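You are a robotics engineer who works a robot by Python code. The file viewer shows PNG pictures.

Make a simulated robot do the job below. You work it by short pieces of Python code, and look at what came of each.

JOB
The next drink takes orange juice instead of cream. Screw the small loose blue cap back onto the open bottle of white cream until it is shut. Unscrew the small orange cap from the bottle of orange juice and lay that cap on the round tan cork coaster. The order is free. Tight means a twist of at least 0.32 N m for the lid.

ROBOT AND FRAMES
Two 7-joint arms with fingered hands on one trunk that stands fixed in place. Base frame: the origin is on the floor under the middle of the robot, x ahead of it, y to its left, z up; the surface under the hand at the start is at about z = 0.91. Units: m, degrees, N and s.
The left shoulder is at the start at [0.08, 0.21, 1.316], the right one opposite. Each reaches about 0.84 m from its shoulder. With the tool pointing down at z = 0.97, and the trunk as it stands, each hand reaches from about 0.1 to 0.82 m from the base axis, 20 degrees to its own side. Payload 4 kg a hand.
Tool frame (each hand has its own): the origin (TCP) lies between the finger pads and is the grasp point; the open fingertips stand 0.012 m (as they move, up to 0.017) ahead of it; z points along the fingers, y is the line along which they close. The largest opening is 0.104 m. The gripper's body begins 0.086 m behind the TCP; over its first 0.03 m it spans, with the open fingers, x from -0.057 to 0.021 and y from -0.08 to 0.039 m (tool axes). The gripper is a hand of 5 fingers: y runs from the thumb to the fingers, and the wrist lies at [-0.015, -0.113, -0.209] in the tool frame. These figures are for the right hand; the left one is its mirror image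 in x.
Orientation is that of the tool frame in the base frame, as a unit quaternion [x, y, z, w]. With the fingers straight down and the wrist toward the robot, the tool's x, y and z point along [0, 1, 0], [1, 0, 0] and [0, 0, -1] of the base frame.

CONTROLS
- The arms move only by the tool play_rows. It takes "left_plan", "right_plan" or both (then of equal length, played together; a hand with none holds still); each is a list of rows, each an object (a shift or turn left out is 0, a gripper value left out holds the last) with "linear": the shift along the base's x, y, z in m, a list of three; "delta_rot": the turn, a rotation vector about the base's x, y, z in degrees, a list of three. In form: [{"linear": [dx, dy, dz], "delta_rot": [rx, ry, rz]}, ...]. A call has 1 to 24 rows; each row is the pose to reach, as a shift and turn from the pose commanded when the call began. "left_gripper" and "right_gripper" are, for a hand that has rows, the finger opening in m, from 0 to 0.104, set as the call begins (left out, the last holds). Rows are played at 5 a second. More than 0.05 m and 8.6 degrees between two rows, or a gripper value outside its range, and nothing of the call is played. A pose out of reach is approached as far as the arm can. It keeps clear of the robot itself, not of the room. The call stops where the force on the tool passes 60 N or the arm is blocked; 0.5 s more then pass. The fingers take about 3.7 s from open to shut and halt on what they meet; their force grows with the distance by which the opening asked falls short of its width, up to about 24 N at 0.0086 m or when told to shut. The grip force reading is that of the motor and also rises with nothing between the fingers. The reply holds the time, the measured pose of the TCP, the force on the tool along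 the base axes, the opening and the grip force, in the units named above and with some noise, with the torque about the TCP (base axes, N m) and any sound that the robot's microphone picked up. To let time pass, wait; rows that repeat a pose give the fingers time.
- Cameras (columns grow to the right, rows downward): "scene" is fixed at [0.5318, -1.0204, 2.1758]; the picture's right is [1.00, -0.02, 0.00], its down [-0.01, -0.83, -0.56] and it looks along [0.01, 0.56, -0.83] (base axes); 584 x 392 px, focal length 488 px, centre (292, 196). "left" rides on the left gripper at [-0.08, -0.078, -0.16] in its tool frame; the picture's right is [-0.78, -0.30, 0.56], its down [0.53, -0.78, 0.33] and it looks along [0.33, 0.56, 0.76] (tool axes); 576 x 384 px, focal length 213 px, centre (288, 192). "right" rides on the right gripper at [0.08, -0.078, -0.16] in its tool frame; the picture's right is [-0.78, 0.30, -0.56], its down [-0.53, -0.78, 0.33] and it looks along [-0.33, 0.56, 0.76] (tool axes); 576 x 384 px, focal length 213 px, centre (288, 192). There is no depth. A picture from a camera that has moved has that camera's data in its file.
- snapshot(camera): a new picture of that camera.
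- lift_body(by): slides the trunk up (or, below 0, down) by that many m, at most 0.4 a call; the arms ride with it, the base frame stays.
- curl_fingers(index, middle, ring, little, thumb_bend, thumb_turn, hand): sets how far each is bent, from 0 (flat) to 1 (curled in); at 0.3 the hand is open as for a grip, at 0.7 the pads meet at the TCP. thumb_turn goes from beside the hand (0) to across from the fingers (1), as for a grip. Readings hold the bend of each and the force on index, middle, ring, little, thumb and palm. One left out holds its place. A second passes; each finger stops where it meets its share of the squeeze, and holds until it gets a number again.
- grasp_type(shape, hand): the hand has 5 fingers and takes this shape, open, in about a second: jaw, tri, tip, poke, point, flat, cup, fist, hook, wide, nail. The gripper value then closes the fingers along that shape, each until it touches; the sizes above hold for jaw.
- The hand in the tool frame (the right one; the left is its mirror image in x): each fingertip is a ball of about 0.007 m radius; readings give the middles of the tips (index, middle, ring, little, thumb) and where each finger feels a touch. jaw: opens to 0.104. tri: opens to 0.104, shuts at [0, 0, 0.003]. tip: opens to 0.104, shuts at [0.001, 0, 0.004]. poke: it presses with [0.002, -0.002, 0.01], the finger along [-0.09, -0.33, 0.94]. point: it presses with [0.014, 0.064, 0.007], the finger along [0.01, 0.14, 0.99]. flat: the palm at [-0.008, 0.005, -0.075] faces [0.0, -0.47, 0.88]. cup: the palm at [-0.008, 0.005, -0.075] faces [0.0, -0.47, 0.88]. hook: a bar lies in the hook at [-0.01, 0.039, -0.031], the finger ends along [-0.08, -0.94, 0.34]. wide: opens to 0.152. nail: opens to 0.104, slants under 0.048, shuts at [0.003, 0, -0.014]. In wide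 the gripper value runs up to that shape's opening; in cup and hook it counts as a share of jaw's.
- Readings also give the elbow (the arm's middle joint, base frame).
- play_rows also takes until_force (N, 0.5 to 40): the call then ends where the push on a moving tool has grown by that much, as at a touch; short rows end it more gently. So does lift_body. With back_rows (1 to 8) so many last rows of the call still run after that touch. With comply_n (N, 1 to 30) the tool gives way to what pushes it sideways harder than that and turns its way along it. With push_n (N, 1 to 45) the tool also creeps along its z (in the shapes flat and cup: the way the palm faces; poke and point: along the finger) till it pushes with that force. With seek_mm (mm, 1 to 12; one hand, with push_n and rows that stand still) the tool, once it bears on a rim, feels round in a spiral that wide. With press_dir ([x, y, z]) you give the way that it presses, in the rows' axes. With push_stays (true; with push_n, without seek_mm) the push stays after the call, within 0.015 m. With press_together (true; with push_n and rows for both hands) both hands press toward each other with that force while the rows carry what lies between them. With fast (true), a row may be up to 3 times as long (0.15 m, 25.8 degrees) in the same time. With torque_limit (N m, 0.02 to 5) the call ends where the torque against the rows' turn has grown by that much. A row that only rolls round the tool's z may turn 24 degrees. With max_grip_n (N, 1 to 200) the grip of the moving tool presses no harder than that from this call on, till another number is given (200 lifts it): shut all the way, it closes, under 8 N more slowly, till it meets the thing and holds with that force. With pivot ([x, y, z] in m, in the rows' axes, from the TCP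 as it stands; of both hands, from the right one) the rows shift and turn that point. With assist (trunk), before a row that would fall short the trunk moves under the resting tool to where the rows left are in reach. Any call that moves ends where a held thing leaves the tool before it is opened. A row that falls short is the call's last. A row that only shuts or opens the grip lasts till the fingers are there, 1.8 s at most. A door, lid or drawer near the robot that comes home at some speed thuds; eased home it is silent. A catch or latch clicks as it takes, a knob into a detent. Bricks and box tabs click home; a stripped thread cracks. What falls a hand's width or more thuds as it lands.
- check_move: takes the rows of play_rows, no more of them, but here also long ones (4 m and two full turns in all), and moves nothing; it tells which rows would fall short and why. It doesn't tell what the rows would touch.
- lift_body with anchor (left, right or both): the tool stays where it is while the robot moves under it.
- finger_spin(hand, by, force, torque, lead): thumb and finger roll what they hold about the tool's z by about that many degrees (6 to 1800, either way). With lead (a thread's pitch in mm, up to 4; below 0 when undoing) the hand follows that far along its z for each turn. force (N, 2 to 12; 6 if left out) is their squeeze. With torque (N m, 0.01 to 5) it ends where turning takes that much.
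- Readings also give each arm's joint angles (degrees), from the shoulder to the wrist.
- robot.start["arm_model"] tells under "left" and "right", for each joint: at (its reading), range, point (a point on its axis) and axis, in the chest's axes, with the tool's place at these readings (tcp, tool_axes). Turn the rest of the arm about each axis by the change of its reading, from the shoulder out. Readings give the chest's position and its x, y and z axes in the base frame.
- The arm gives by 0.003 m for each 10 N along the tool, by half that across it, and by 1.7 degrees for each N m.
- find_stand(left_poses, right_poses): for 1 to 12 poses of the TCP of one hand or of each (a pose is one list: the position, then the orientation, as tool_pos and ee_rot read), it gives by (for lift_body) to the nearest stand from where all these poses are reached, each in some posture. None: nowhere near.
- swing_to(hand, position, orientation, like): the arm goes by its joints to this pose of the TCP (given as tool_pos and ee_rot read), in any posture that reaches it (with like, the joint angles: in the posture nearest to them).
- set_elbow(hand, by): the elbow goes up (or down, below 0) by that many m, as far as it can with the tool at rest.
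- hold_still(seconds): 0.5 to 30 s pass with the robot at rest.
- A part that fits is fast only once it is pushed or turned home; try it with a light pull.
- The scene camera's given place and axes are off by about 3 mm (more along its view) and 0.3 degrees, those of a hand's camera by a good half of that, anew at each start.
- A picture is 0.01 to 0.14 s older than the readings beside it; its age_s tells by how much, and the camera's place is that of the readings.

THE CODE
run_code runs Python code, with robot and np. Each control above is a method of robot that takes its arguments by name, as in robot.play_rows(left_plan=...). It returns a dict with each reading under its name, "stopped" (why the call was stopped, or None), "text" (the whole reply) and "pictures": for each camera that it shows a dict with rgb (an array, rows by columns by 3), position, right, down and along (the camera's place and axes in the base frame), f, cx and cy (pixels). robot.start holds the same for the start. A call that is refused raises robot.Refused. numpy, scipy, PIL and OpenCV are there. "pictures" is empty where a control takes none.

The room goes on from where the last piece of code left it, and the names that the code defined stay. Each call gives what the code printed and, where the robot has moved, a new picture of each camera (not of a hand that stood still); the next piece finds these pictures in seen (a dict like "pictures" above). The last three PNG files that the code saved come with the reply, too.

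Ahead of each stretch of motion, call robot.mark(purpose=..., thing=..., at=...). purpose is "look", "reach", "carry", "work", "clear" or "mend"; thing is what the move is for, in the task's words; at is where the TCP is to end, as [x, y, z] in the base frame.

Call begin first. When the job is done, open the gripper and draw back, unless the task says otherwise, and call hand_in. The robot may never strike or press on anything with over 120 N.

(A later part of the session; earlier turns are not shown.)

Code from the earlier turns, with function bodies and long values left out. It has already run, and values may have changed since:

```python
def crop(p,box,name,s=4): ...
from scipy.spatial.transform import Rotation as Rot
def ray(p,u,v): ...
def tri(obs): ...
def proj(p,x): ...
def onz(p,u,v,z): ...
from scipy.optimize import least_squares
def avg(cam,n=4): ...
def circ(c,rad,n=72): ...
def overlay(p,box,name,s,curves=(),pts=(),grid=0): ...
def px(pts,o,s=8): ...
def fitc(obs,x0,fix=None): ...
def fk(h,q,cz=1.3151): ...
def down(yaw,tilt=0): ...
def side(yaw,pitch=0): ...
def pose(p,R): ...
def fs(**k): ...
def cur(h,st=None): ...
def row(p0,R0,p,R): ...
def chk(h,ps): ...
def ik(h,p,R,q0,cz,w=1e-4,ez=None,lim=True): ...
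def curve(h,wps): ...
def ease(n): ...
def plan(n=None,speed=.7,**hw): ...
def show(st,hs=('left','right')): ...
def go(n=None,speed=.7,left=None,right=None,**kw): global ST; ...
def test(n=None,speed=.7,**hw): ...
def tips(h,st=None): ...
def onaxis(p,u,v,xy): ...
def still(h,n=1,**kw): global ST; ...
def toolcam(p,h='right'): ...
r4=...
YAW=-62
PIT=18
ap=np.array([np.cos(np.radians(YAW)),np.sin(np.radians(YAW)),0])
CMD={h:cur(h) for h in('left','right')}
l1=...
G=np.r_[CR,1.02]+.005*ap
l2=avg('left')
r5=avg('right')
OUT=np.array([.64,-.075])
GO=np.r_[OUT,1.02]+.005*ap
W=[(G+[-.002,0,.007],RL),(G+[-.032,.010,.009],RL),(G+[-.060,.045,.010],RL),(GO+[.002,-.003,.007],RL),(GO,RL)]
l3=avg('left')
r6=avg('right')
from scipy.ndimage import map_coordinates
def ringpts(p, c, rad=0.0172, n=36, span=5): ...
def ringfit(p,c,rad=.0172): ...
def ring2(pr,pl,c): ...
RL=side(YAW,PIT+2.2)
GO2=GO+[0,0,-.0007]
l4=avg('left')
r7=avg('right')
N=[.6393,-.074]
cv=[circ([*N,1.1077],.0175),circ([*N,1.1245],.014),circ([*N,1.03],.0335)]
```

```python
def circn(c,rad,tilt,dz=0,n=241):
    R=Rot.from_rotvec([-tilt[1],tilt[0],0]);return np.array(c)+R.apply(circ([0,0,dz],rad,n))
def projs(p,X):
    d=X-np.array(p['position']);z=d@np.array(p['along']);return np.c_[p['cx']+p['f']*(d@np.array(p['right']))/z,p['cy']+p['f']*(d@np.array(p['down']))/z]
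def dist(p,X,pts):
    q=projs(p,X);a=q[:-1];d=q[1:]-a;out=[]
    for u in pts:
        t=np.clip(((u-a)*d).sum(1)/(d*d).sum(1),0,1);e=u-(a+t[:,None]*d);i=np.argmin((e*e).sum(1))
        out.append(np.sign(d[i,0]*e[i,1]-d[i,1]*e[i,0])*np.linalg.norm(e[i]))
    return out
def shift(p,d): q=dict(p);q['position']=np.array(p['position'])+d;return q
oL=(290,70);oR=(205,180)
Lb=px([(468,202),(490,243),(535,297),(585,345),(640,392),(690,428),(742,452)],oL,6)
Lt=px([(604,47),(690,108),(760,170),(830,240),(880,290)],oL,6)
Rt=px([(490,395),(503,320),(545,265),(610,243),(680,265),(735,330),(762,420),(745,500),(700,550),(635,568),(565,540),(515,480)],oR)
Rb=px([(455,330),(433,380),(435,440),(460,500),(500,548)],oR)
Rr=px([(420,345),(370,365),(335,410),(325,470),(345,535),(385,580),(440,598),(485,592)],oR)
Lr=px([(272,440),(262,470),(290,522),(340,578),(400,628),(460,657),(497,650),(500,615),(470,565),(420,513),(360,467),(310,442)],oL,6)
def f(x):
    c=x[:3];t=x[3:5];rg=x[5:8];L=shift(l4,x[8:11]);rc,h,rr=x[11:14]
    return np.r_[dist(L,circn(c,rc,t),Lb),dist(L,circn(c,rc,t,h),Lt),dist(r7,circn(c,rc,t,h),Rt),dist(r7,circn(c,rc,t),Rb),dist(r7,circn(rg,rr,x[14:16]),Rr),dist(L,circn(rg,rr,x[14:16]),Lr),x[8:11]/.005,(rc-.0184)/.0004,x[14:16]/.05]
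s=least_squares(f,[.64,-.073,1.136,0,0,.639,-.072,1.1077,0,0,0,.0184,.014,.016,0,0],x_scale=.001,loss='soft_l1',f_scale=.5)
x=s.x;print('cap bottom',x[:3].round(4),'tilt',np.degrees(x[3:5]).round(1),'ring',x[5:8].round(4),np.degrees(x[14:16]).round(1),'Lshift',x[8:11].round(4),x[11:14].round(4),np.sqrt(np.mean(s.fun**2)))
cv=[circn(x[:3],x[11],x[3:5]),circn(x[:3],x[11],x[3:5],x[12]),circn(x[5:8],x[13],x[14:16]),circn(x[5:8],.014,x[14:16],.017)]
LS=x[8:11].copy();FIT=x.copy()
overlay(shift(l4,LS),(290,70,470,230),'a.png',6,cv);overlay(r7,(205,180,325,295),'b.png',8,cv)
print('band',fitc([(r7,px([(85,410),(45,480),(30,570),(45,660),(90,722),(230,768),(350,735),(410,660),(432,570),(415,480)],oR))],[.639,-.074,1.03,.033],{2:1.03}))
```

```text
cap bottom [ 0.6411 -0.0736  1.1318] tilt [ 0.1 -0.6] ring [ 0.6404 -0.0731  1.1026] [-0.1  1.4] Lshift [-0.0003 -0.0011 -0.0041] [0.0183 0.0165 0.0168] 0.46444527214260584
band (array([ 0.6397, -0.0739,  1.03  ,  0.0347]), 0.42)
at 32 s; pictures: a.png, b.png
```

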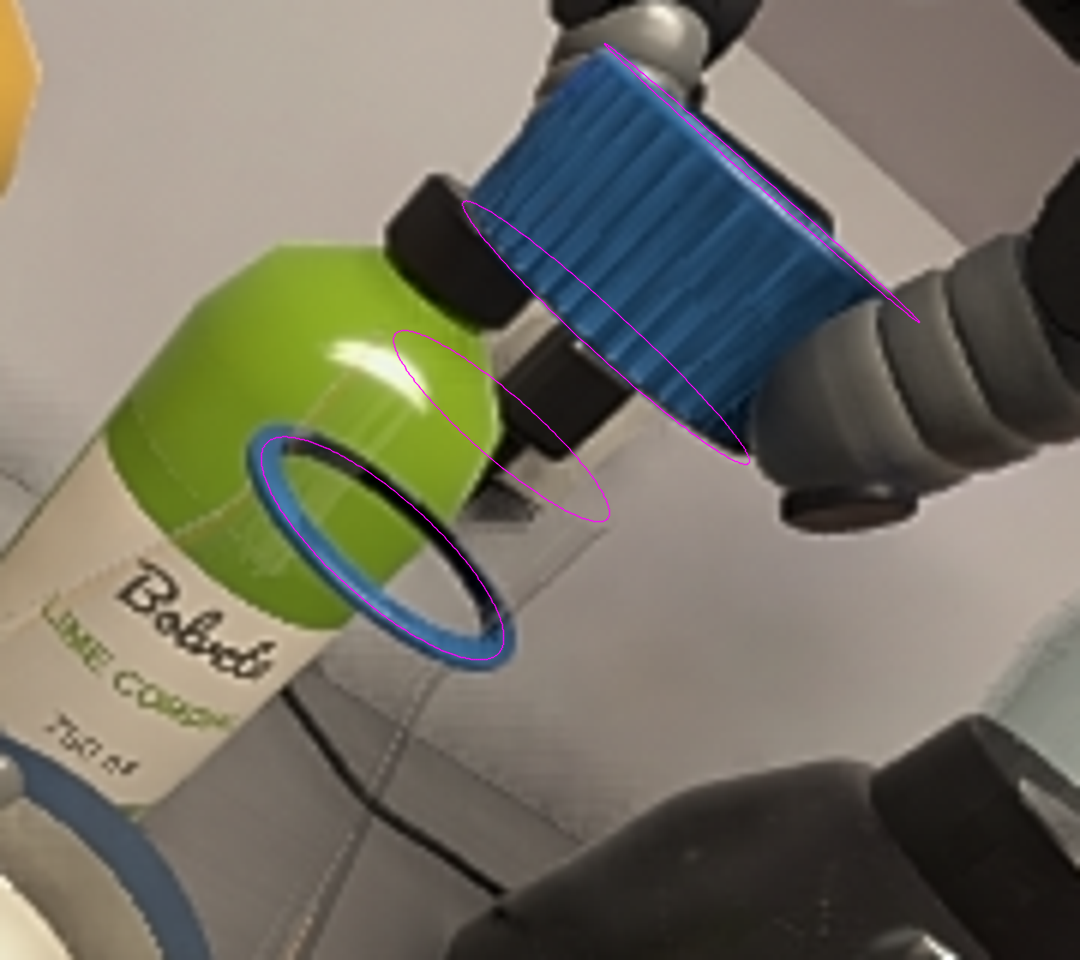

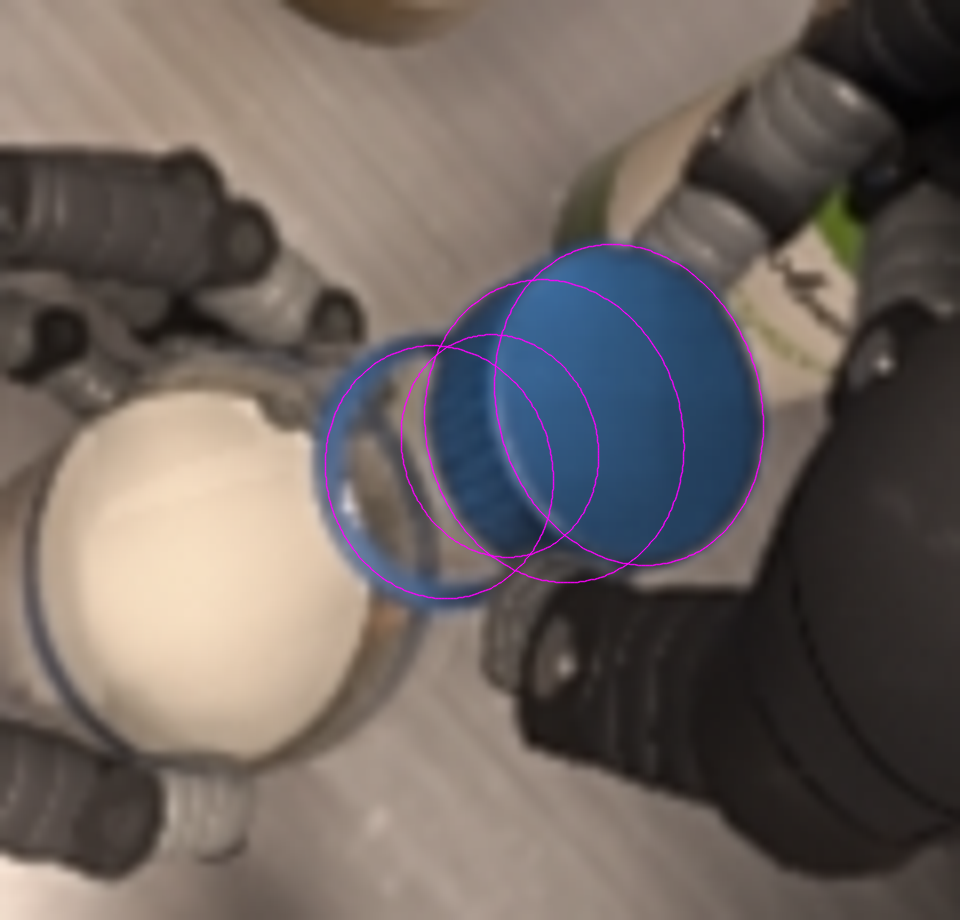

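```python
p0=CMD['right'][0]
go(right=[(p0+[-.0007,.0006,-.008],down(20)),(p0+[-.0007,.0006,-.027],down(20))],n=9,until_force=2.5)
l5=avg('left');r8=avg('right')
crop(l5,(290,70,470,230),'a.png',6);crop(r8,(205,180,325,295),'b.png',8)
```

```text
stopped: stopped in row 9 (right hand): the force on the tool changed by as much as was asked; the commanded pose now lies on the row's line, as far along as the tool got clock 34.2
right pos [0.6376, -0.0737, 1.1254] z [ 0.003  0.    -1.   ] y [0.942 0.334 0.003] F [-0.7, 0.5, 1.1] T [0.0, 0.02, -0.02] w 0.0319 g 6.1
   ff [5.5, 0.0, 0.0, 0.0, 5.7, 0.1] tips [[-0.0007, 0.0221, 0.0024], [-0.0092, -0.0018, -0.0585], [-0.0255, -0.0035, -0.0652], [-0.0372, -0.0052, -0.0698], [0.0009, -0.0232, 0.0028]] 
   q [13.7, 92.0, -48.1, 61.8, 55.8, -91.9, 17.5] elb [0.3685, -0.2941, 1.1476]
   left_touch [[-0.0048, 0.0287, 0.0031], [0.0108, 0.0302, 0.0031], [0.0273, 0.0311, 0.0003], [0.0414, 0.0264, -0.0081], [0.0007, -0.0334, -0.0004]]
   right_touch [[-0.0003, 0.0163, 0.0036], None, None, None, [0.0004, -0.0182, 0.0024]]
   right joints allow a turn about the tool's z of [90.0, -70.0]
   stopped in row 9 (right hand) the force on the tool changed by as much as was asked; the commanded pose now lies on the row's line, as far along as the tool got
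  chest [0.0042, -0.0004, 1.1523]
at 34 s; pictures: scene, right, a.png, b.png
```

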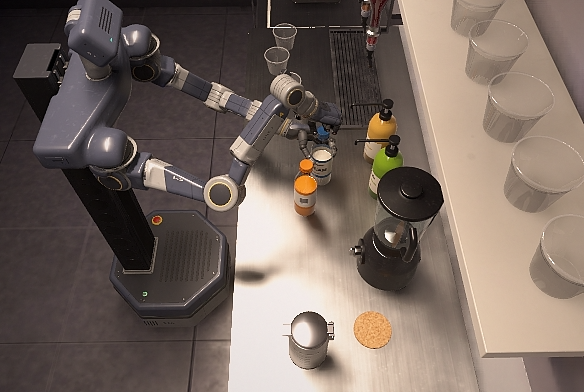

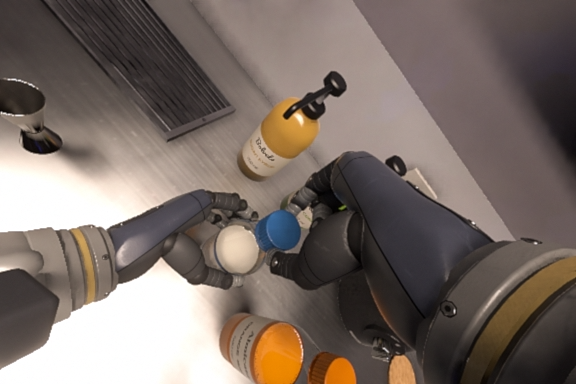

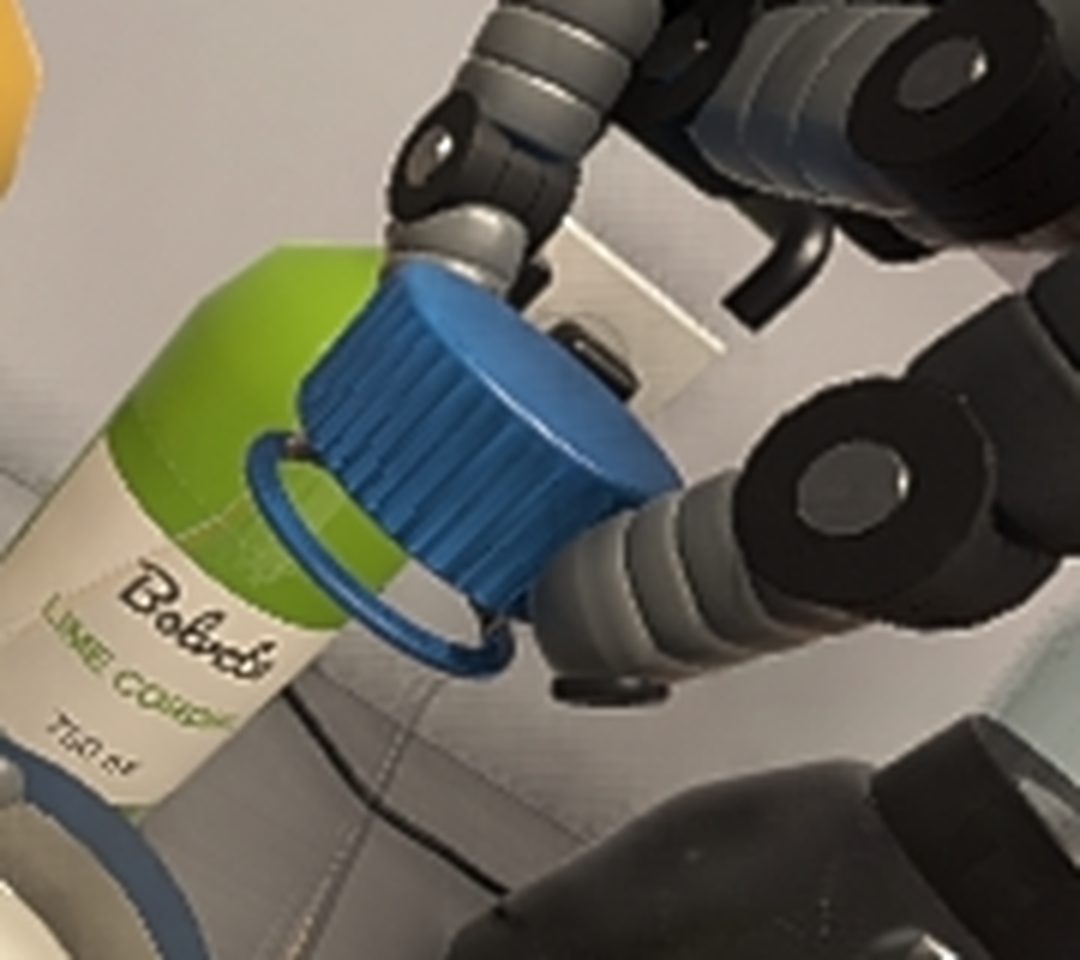

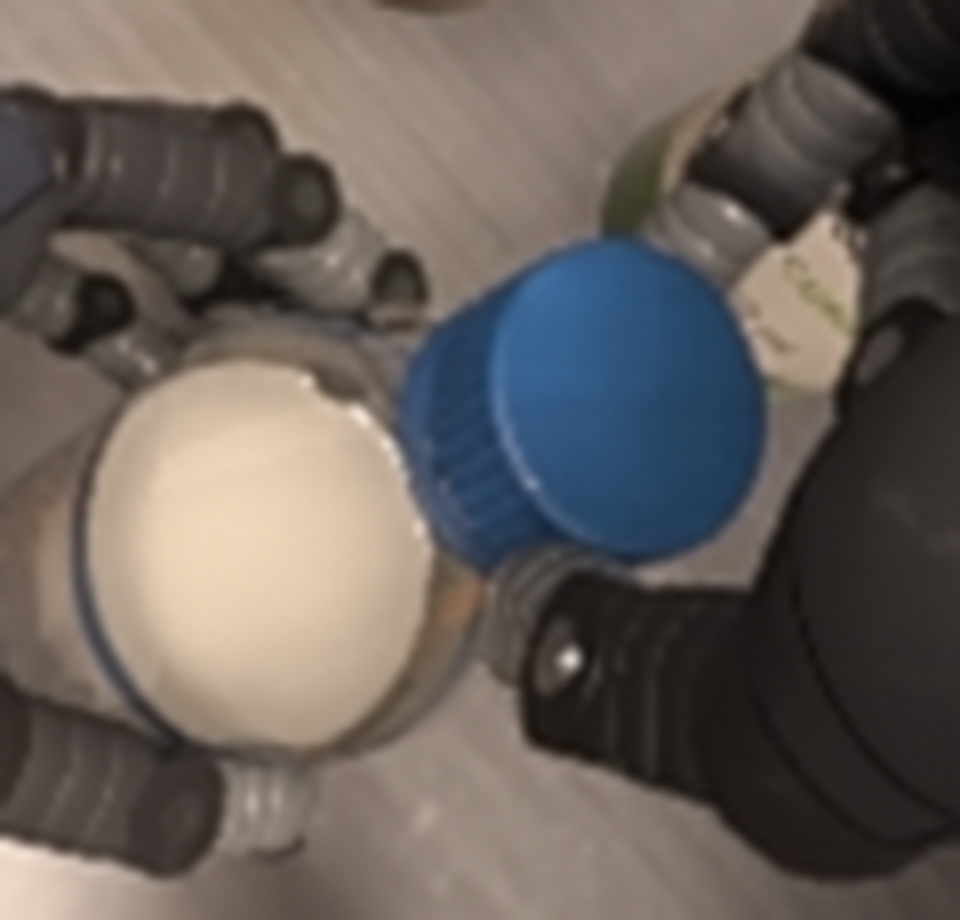

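```python
robot.mark(purpose='work',thing='small loose blue cap',at=[.638,-.074,1.122])
ST=robot.finger_spin(hand='right',by=180,force=8,torque=.2,lead=3.0);show(ST);print(ST['text'][:300])
l6=avg('left');r9=avg('right')
crop(l6,(290,70,470,230),'a.png',6);crop(r9,(205,180,325,295),'b.png',8)
```

```text
stopped: None clock 45.0
left pos [0.6422, -0.0793, 1.0199] z [ 0.439 -0.829 -0.346] y [ 0.883  0.47  -0.005] F [-0.1, -1.1, -1.8] T [0.04, -0.04, -0.02] w 0.0515 g 20.2
   ff [10.6, 6.2, 2.3, 1.3, 19.2, 0.1] tips [[-0.0065, 0.0322, 0.0037], [0.0109, 0.0343, 0.0039], [0.0286, 0.0353, 0.0001], [0.0434, 0.0291, -0.0118], [-0.0005, -0.0367, 0.0036]] 
   q [9.7, 47.7, -52.7, 87.6, 3.5, -49.3, 112.0] elb [0.2847, 0.2617, 0.9416]
right pos [0.6387, -0.074, 1.1252] z [ 0.003  0.    -1.   ] y [0.942 0.334 0.003] F [-0.1, -0.1, -0.5] T [0.02, -0.01, -0.03] w 0.0375 g 0.1
   ff [0.1, 0.0, 0.0, 0.0, 0.0, 0.0] tips [[0.0058, 0.0262, 0.0041], [-0.0092, -0.0032, -0.0504], [-0.0246, -0.0058, -0.0585], [-0.0366, -0.0074, -0.0642], [-0.0057, -0.0272, 0.0026]] 
   q [13.8, 91.8, -48.1, 62.1, 55.7, -91.8, 17.6] elb [0.3651, -0.2957, 1.1493]
   left_touch [[-0.0059, 0.0282, 0.003], [0.0109, 0.0294, 0.0031], [0.0273, 0.0303, 0.0003], [0.0419, 0.0263, -0.0095], [0.0002, -0.0335, -0.001]]
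   fingers rolled 178.0
   strokes 5
  chest [0.004, -0.0011, 1.1525]
clock: 45.0
left_tool_pos: [0.6422, -0.0793, 1.0199]
left_ee_rot: [0.421, 0.704, -0.296, 0.489]
left_ft_force: [-0.1, -1.1, -1.8]
left_torque: [0.04, -0.04, -0.02]
left_gripper_width: 0.0515
left_grip_force: 20.2
left_shape: jaw
left_bend: [0.51, 0.49, 0.49, 0.55, 0.53, 1.0]
left_finger forces: [10.
at 45 s; pictures: scene, right, a.png, b.png
```

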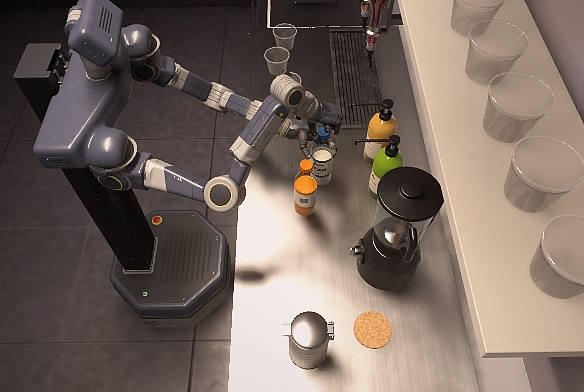

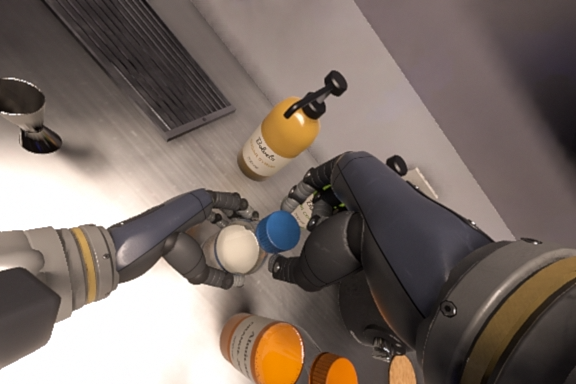

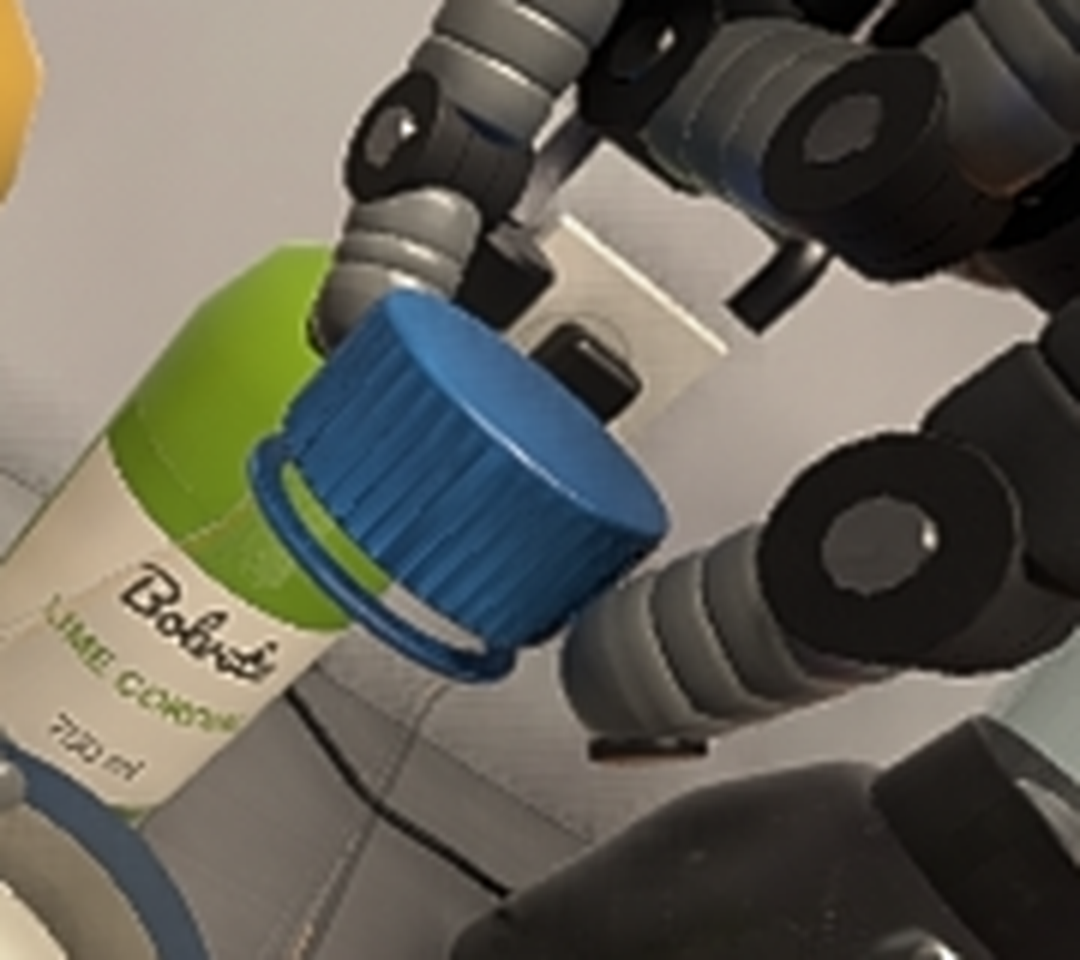

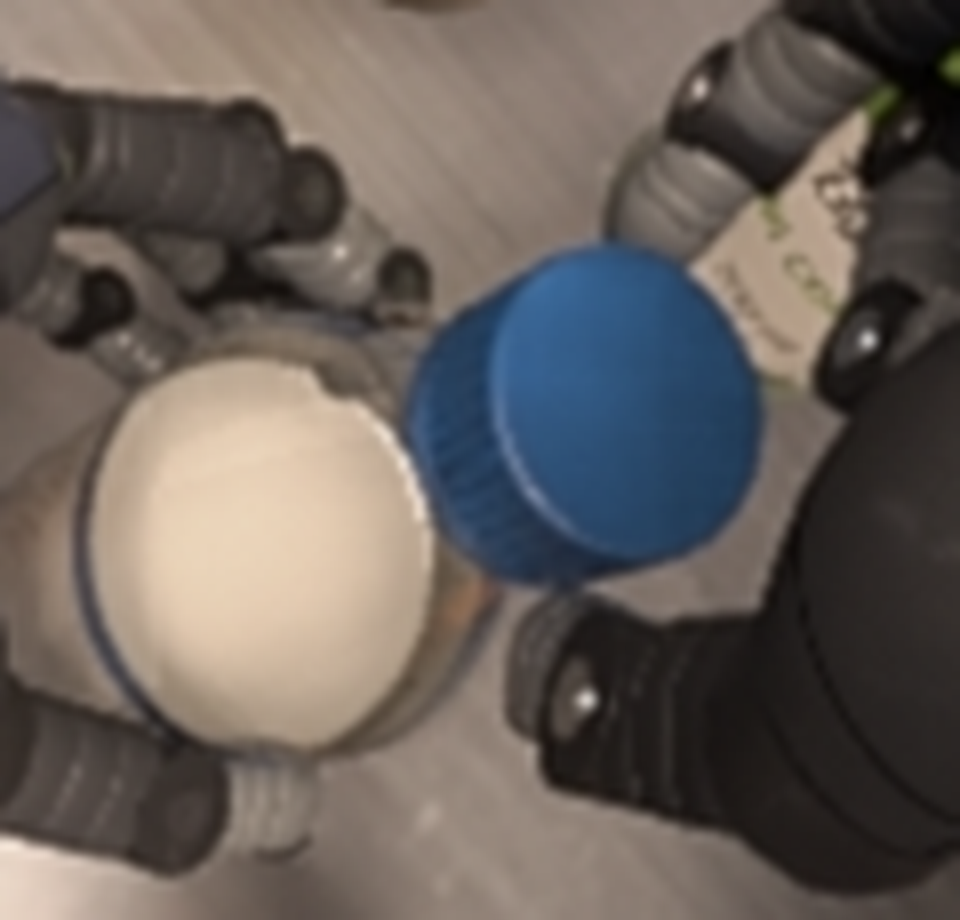

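```python
ST=robot.finger_spin(hand='right',by=400,force=10,torque=.18,lead=3.5);show(ST);print(ST['text'][-500:])
l7=avg('left');r10=avg('right')
crop(l7,(290,70,470,230),'a.png',6);crop(r10,(205,180,325,295),'b.png',8)
```

```text
stopped: the twist at the wrist rose to the torque asked for clock 50.5
left pos [0.641, -0.08, 1.0217] z [ 0.44  -0.83  -0.343] y [ 0.883  0.469 -0.002] F [1.0, -0.6, 3.0] T [0.01, -0.05, 0.0] w 0.0524 g 20.2
   ff [10.5, 7.1, 2.6, 0.0, 19.4, 0.0] tips [[-0.0065, 0.0322, 0.0037], [0.0109, 0.0343, 0.0039], [0.0286, 0.0353, 0.0001], [0.0434, 0.0291, -0.0118], [-0.0008, -0.0367, 0.0023]] 
   q [9.7, 47.7, -52.6, 87.7, 3.4, -49.1, 112.1] elb [0.2847, 0.2617, 0.9416]
right pos [0.6391, -0.074, 1.1248] z [ 0.001  0.004 -1.   ] y [0.941 0.339 0.002] F [0.2, -0.5, -0.1] T [0.01, 0.01, 0.0] w 0.0398 g 0.0
   ff [0.1, 0.0, 0.0, 0.0, 0.1, 0.0] tips [[-0.0015, 0.0287, 0.0041], [-0.0092, -0.0032, -0.0504], [-0.0245, -0.0052, -0.0594], [-0.037, -0.0072, -0.0644], [0.0006, -0.0275, 0.0024]] 
   q [13.8, 91.7, -48.1, 61.9, 55.8, -91.7, 17.3] elb [0.3651, -0.2957, 1.1493]
   left_mean force [1.3, 0.77, -0.97]
   left_touch [[-0.0064, 0.0281, 0.0024], [0.0111, 0.0303, 0.0026], [0.0266, 0.0303, 0.001], None, [0.0, -0.0324, 0.0]]
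   right_mean force [-0.86, -0.59, -0.02]
   fingers rolled 36.0
   strokes 1
  chest [0.0037, -0.0012, 1.1525]
 0.0287, 0.0041], [-0.0092, -0.0032, -0.0504], [-0.0245, -0.0052, -0.0594], [-0.037, -0.0072, -0.0644], [0.0006, -0.0275, 0.0024]]
right_joint angles: [13.8, 91.7, -48.1, 61.9, 55.8, -91.7, 17.3]
right_elbow: [0.3651, -0.2957, 1.1493]
trunk travel left (down, up): [-0.527, 0.313]
chest position: [0.0037, -0.0012, 1.1525]
chest axes: [[1.0, -0.0001, -0.0032], [0.0001, 1.0, 0.0004], [0.0032, -0.0004, 1.0]]
fingers rolled: 36.0
strokes: 1
stopped: the twist at the wrist rose to the torque asked for
at 50 s; pictures: scene, a.png, b.png
```

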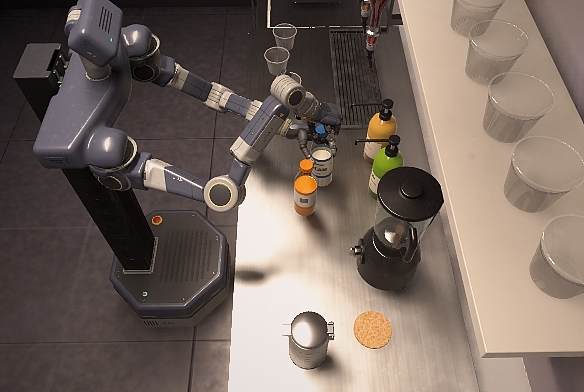

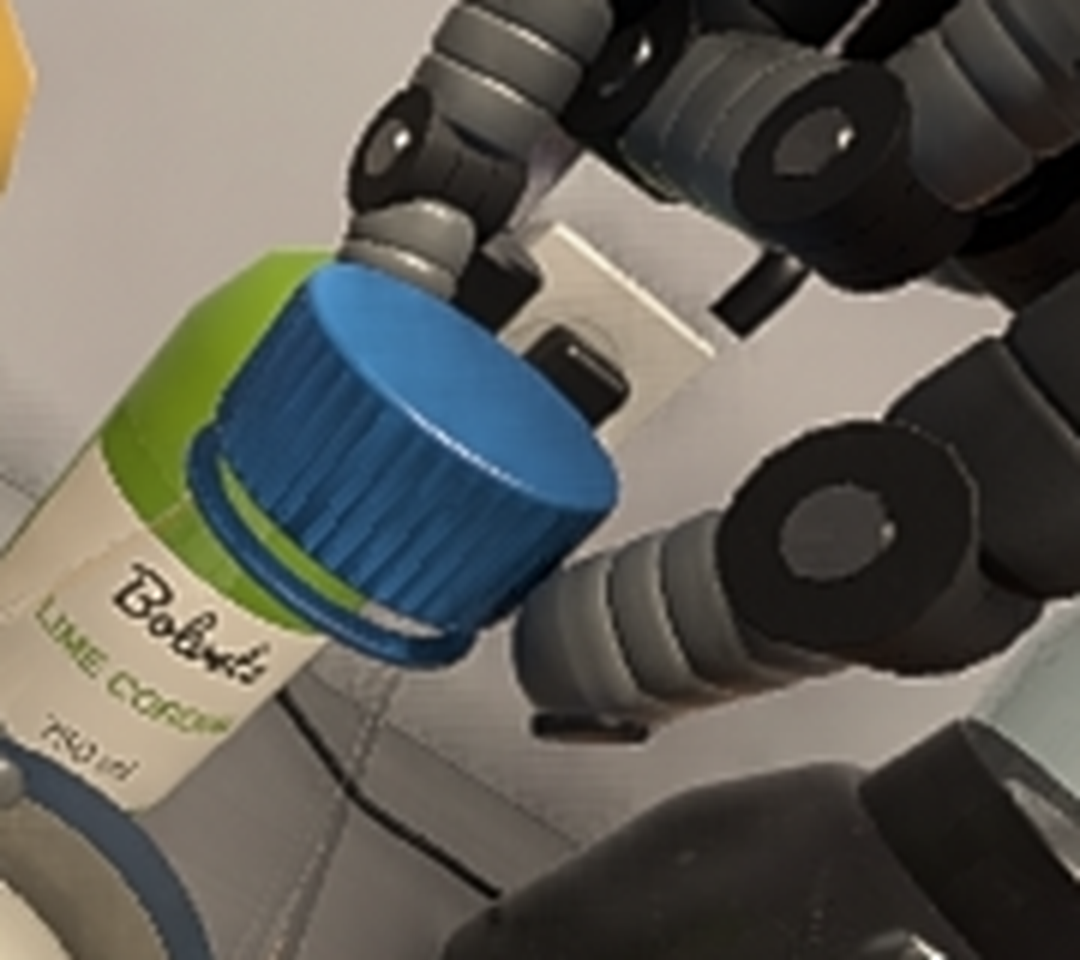

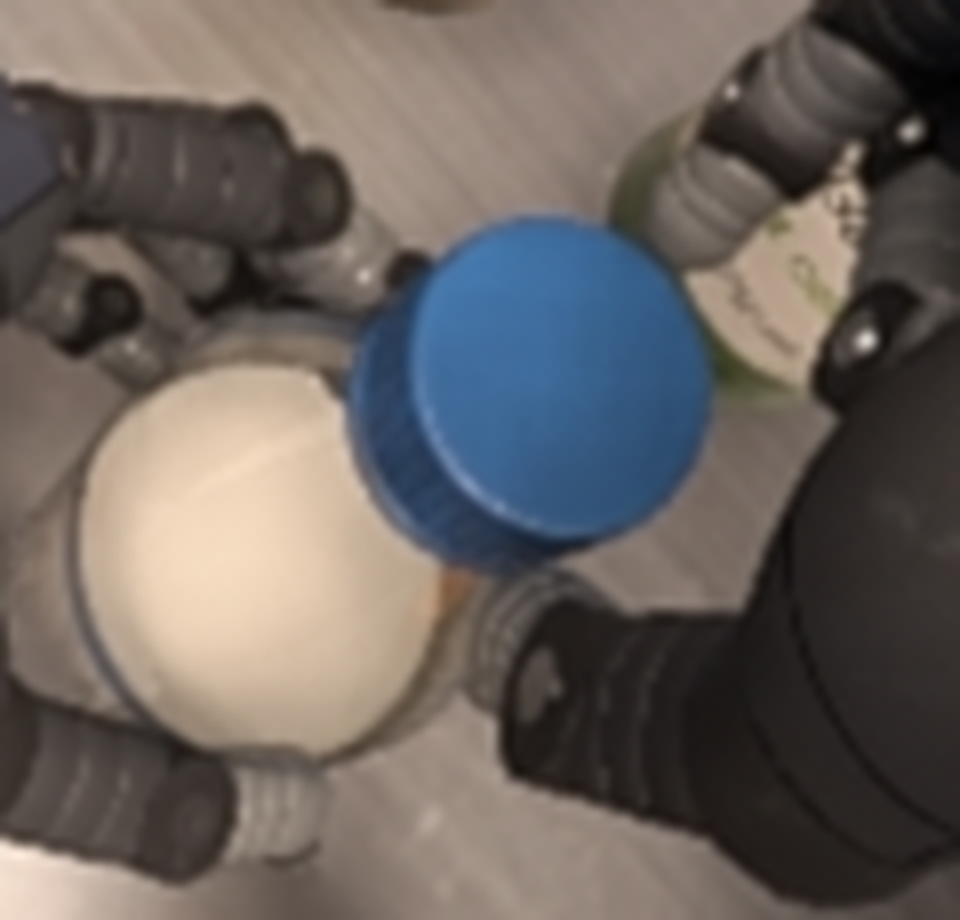

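```python
def capfit(L,Rr_,Lt,Lb,Lr,Rt,Rb,x0):
    def f(x):
        c=x[:3];t=x[3:5];g=x[5];Ls=shift(L,LS+x[6:9])
        return np.r_[dist(Ls,circn(c,.0183,t),Lb),dist(Ls,circn(c,.018,t,.0160),Lt),dist(Rr_,circn(c,.0183,t,.0160),Rt),dist(Rr_,circn(c,.0183,t),Rb),dist(Ls,circn(c,.0172,t,-g),Lr),x[6:9]/.002]
    s=least_squares(f,[*x0,0,0,.004,0,0,0],x_scale=.001,loss='soft_l1',f_scale=.5);x=s.x
    print('cap bottom',x[:3].round(4),'tilt',np.degrees(x[3:5]).round(1),'gap',x[5].round(4),x[6:9].round(4),np.sqrt(np.mean(s.fun**2)).round(2));return x
x6=capfit(l6,r9,px([(398,290),(390,315),(430,378),(500,448),(570,500),(630,532),(667,520),(640,465),(570,400),(500,340),(440,300)],oL,6),
  px([(288,445),(310,490),(350,540),(400,588),(450,625),(500,650)],oL,6),px([(262,475),(285,528),(335,587),(395,637),(455,665),(500,665)],oL,6),
  px([(490,395),(503,320),(545,268),(610,245),(680,267),(735,330),(761,420),(745,500),(700,550),(635,568),(565,542),(515,480)],oR),px([(440,440),(462,505),(505,560),(560,583)],oR),[.64,-.074,1.106])
x7=capfit(l7,r10,px([(335,263),(312,290),(345,355),(420,425),(500,478),(570,505),(618,490),(595,435),(530,365),(460,308),(395,273)],oL,6),
  px([(220,440),(245,485),(290,535),(345,582),(400,612),(450,630)],oL,6),px([(200,475),(225,528),(275,583),(335,627),(395,650),(445,652)],oL,6),
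  px([(412,365),(430,290),(475,237),(545,214),(620,235),(680,295),(712,385),(698,465),(650,518),(575,538),(500,512),(440,450)],oR),px([(372,400),(390,470),(435,535),(500,570)],oR),[.638,-.067,1.106])
crop(l3,(456,250,576,370),'a.png',8)
x=x7;overlay(shift(l7,LS+x[6:9]),(290,70,470,230),'b.png',6,[circn(x[:3],.0183,x[3:5]),circn(x[:3],.018,x[3:5],.016),circn(x[:3],.0172,x[3:5],-x[5])])
crop(l7,(160,80,460,330),'c.png',4)
```

```text
cap bottom [ 0.6415 -0.0743  1.1063] tilt [-1.4  1.9] gap 0.0047 [-0.0016 -0.0006 -0.0007] 0.4
cap bottom [ 0.6375 -0.0676  1.1073] tilt [-3.7  6.2] gap 0.005 [-0.003  -0.001  -0.0009] 0.42
at 50 s; pictures: a.png, b.png, c.png
```

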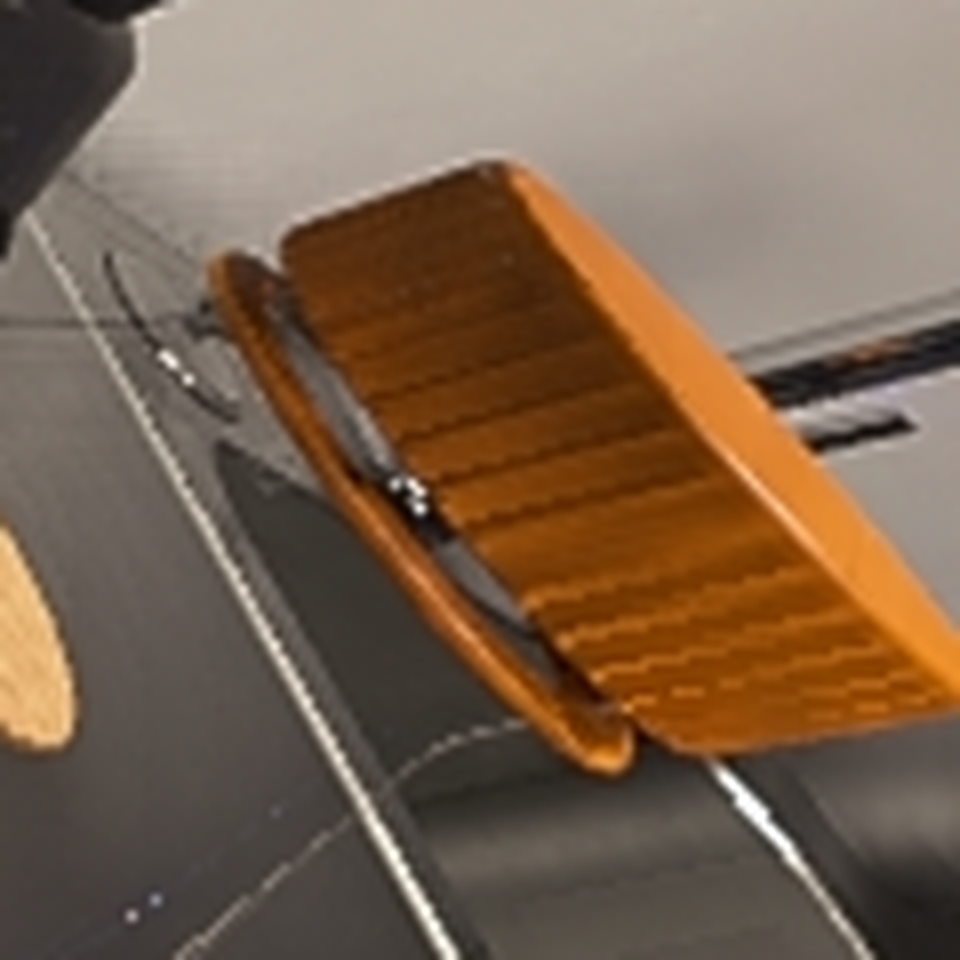

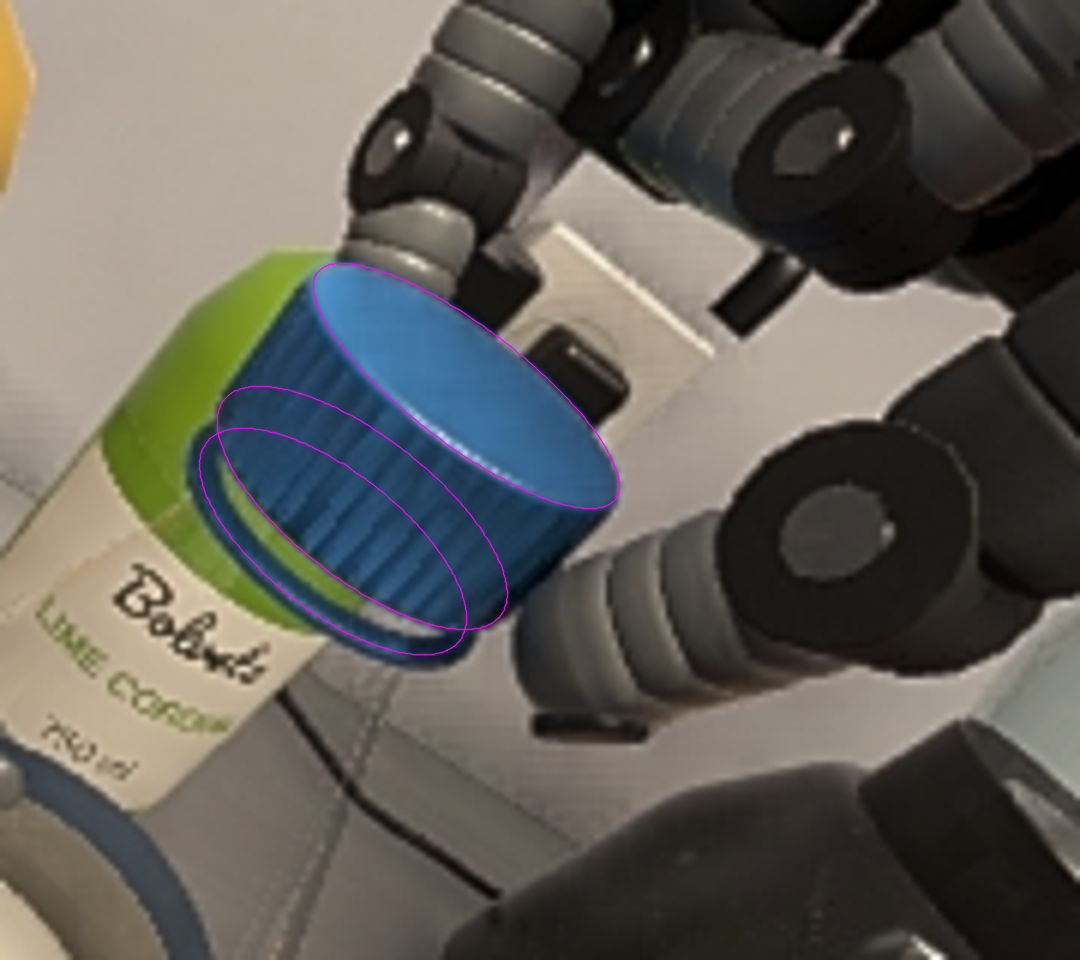

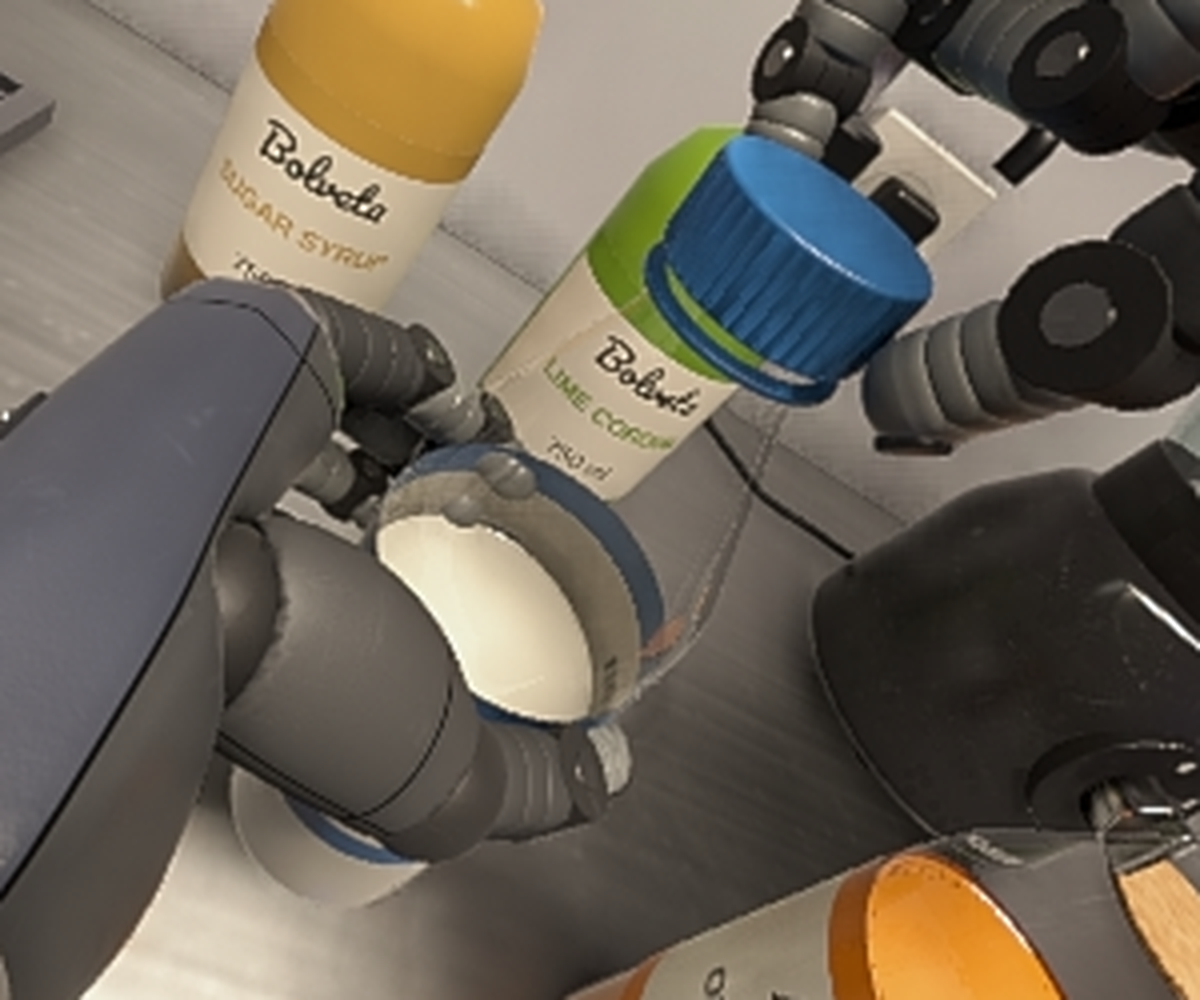

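```python
robot.mark(purpose='reach',thing='small loose blue cap',at=[.643,-.082,1.121])
ST=robot.grasp_type(shape='tri',hand='right');show(ST)
print(tips('right').round(3))
```

```text
stopped: None clock 51.4
left pos [0.641, -0.0799, 1.0217] z [ 0.44  -0.83  -0.343] y [ 0.883  0.469 -0.002] F [1.3, -1.1, 2.8] T [0.01, -0.09, 0.04] w 0.0524 g 19.9
   ff [10.5, 7.1, 2.3, 0.0, 19.3, 0.0] tips [[-0.0065, 0.0322, 0.0037], [0.0109, 0.0343, 0.0039], [0.0286, 0.0353, 0.0001], [0.0434, 0.0291, -0.0118], [-0.0008, -0.0367, 0.0023]] 
   q [9.7, 47.7, -52.6, 87.7, 3.4, -49.1, 112.1] elb [0.2847, 0.2617, 0.9416]
right pos [0.6391, -0.074, 1.1248] z [ 0.001  0.004 -1.   ] y [0.941 0.339 0.002] F [0.2, -0.1, 0.7] T [-0.03, -0.01, -0.01] w 0.0972 g 0.0
   ff [0.0, 0.0, 0.0, 0.0, 0.0, 0.0] tips [[0.0082, 0.0576, 0.0033], [-0.0087, 0.0561, 0.004], [-0.0253, -0.0062, -0.0567], [-0.0357, -0.0086, -0.0604], [-0.0007, -0.0584, 0.0026]] 
   q [13.8, 91.7, -48.1, 61.8, 55.8, -91.7, 17.3] elb [0.3651, -0.2957, 1.1493]
   left_touch [[-0.0057, 0.0277, 0.003], [0.011, 0.0298, 0.0035], [0.027, 0.0302, 0.0007], None, [0.0003, -0.0328, -0.0001]]
  chest [0.0037, -0.0012, 1.1525]
[[ 0.691 -0.047  1.122]
 [ 0.695 -0.063  1.121]
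 [ 0.642 -0.1    1.181]
 [ 0.643 -0.111  1.185]
 [ 0.584 -0.094  1.122]]
at 51 s; pictures: scene, right
```

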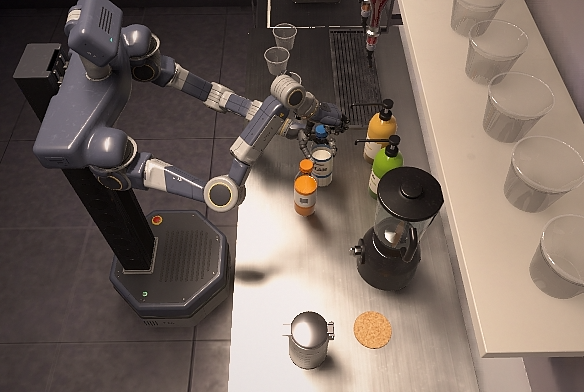

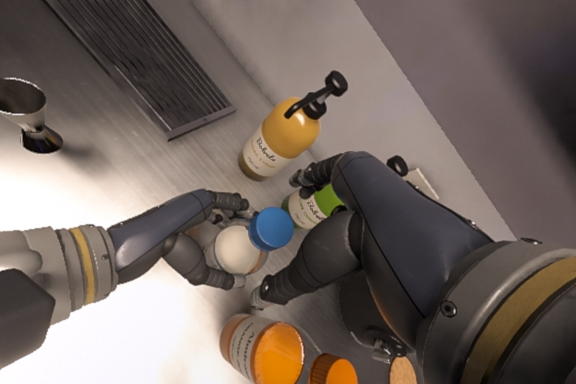

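```python
robot.mark(purpose='mend',thing='bottle of white cream',at=[.647,-.088,1.018])
RL=side(YAW,PIT+2.2+5.3);GO3=CMD['left'][0]+.0103*ap+[0,0,-.002]
CMD['right']=(np.array([.639,-.074,1.1248]),down(20))
go(left=[(GO3,RL)],right=[([.643,-.084,1.1205],down(-15))],n=9,right_gripper=.056)
l8=avg('left');r11=avg('right')
overlay(shift(l8,LS),(290,70,470,230),'a.png',6)
overlay(toolcam(r11),(205,180,325,295),'b.png',8,[circ([0,0,-.004],.0183)],pts=np.array(ST['right_fingertips'])[[0,1,4]])
```

```text
stopped: None clock 53.6
left pos [0.647, -0.0875, 1.0197] z [ 0.418 -0.799 -0.432] y [ 0.886  0.464 -0.   ] F [-0.2, -1.7, 2.7] T [0.0, 0.0, -0.01] w 0.0523 g 20.1
   ff [10.3, 7.1, 2.8, 0.1, 20.4, 0.0] tips [[-0.0065, 0.0322, 0.0037], [0.0109, 0.0343, 0.0039], [0.0271, 0.0353, -0.0006], [0.0434, 0.0291, -0.0118], [0.0006, -0.0363, 0.0029]] 
   q [7.2, 52.0, -52.7, 85.1, 6.8, -54.4, 109.5] elb [0.3085, 0.2553, 0.959]
right pos [0.6412, -0.0828, 1.118] z [-0.004  0.002 -1.   ] y [ 0.964 -0.265 -0.004] F [0.1, -0.1, 1.0] T [0.01, -0.01, 0.01] w 0.0559 g 0.1
   ff [0.0, 0.0, 0.0, 0.1, 0.0, 0.1] tips [[0.0096, 0.0348, 0.0036], [-0.0091, 0.0344, 0.0049], [-0.0244, -0.0069, -0.0549], [-0.0357, -0.0086, -0.0604], [0.0005, -0.0348, 0.003]] 
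   q [7.7, 94.1, -53.7, 60.0, 40.2, -102.4, 50.6] elb [0.3773, -0.2678, 1.1627]
   left_touch [[-0.0065, 0.0273, 0.0033], [0.0109, 0.0306, 0.0032], [0.0279, 0.0304, 0.0018], None, [-0.0004, -0.0315, -0.0001]]
   left joints allow a turn about the tool's z of [360.0, -130.0]
   right joints allow a turn about the tool's z of [60.0, -100.0]
  chest [0.0035, -0.0012, 1.1526]
at 54 s; pictures: scene, right, left, a.png, b.png
```

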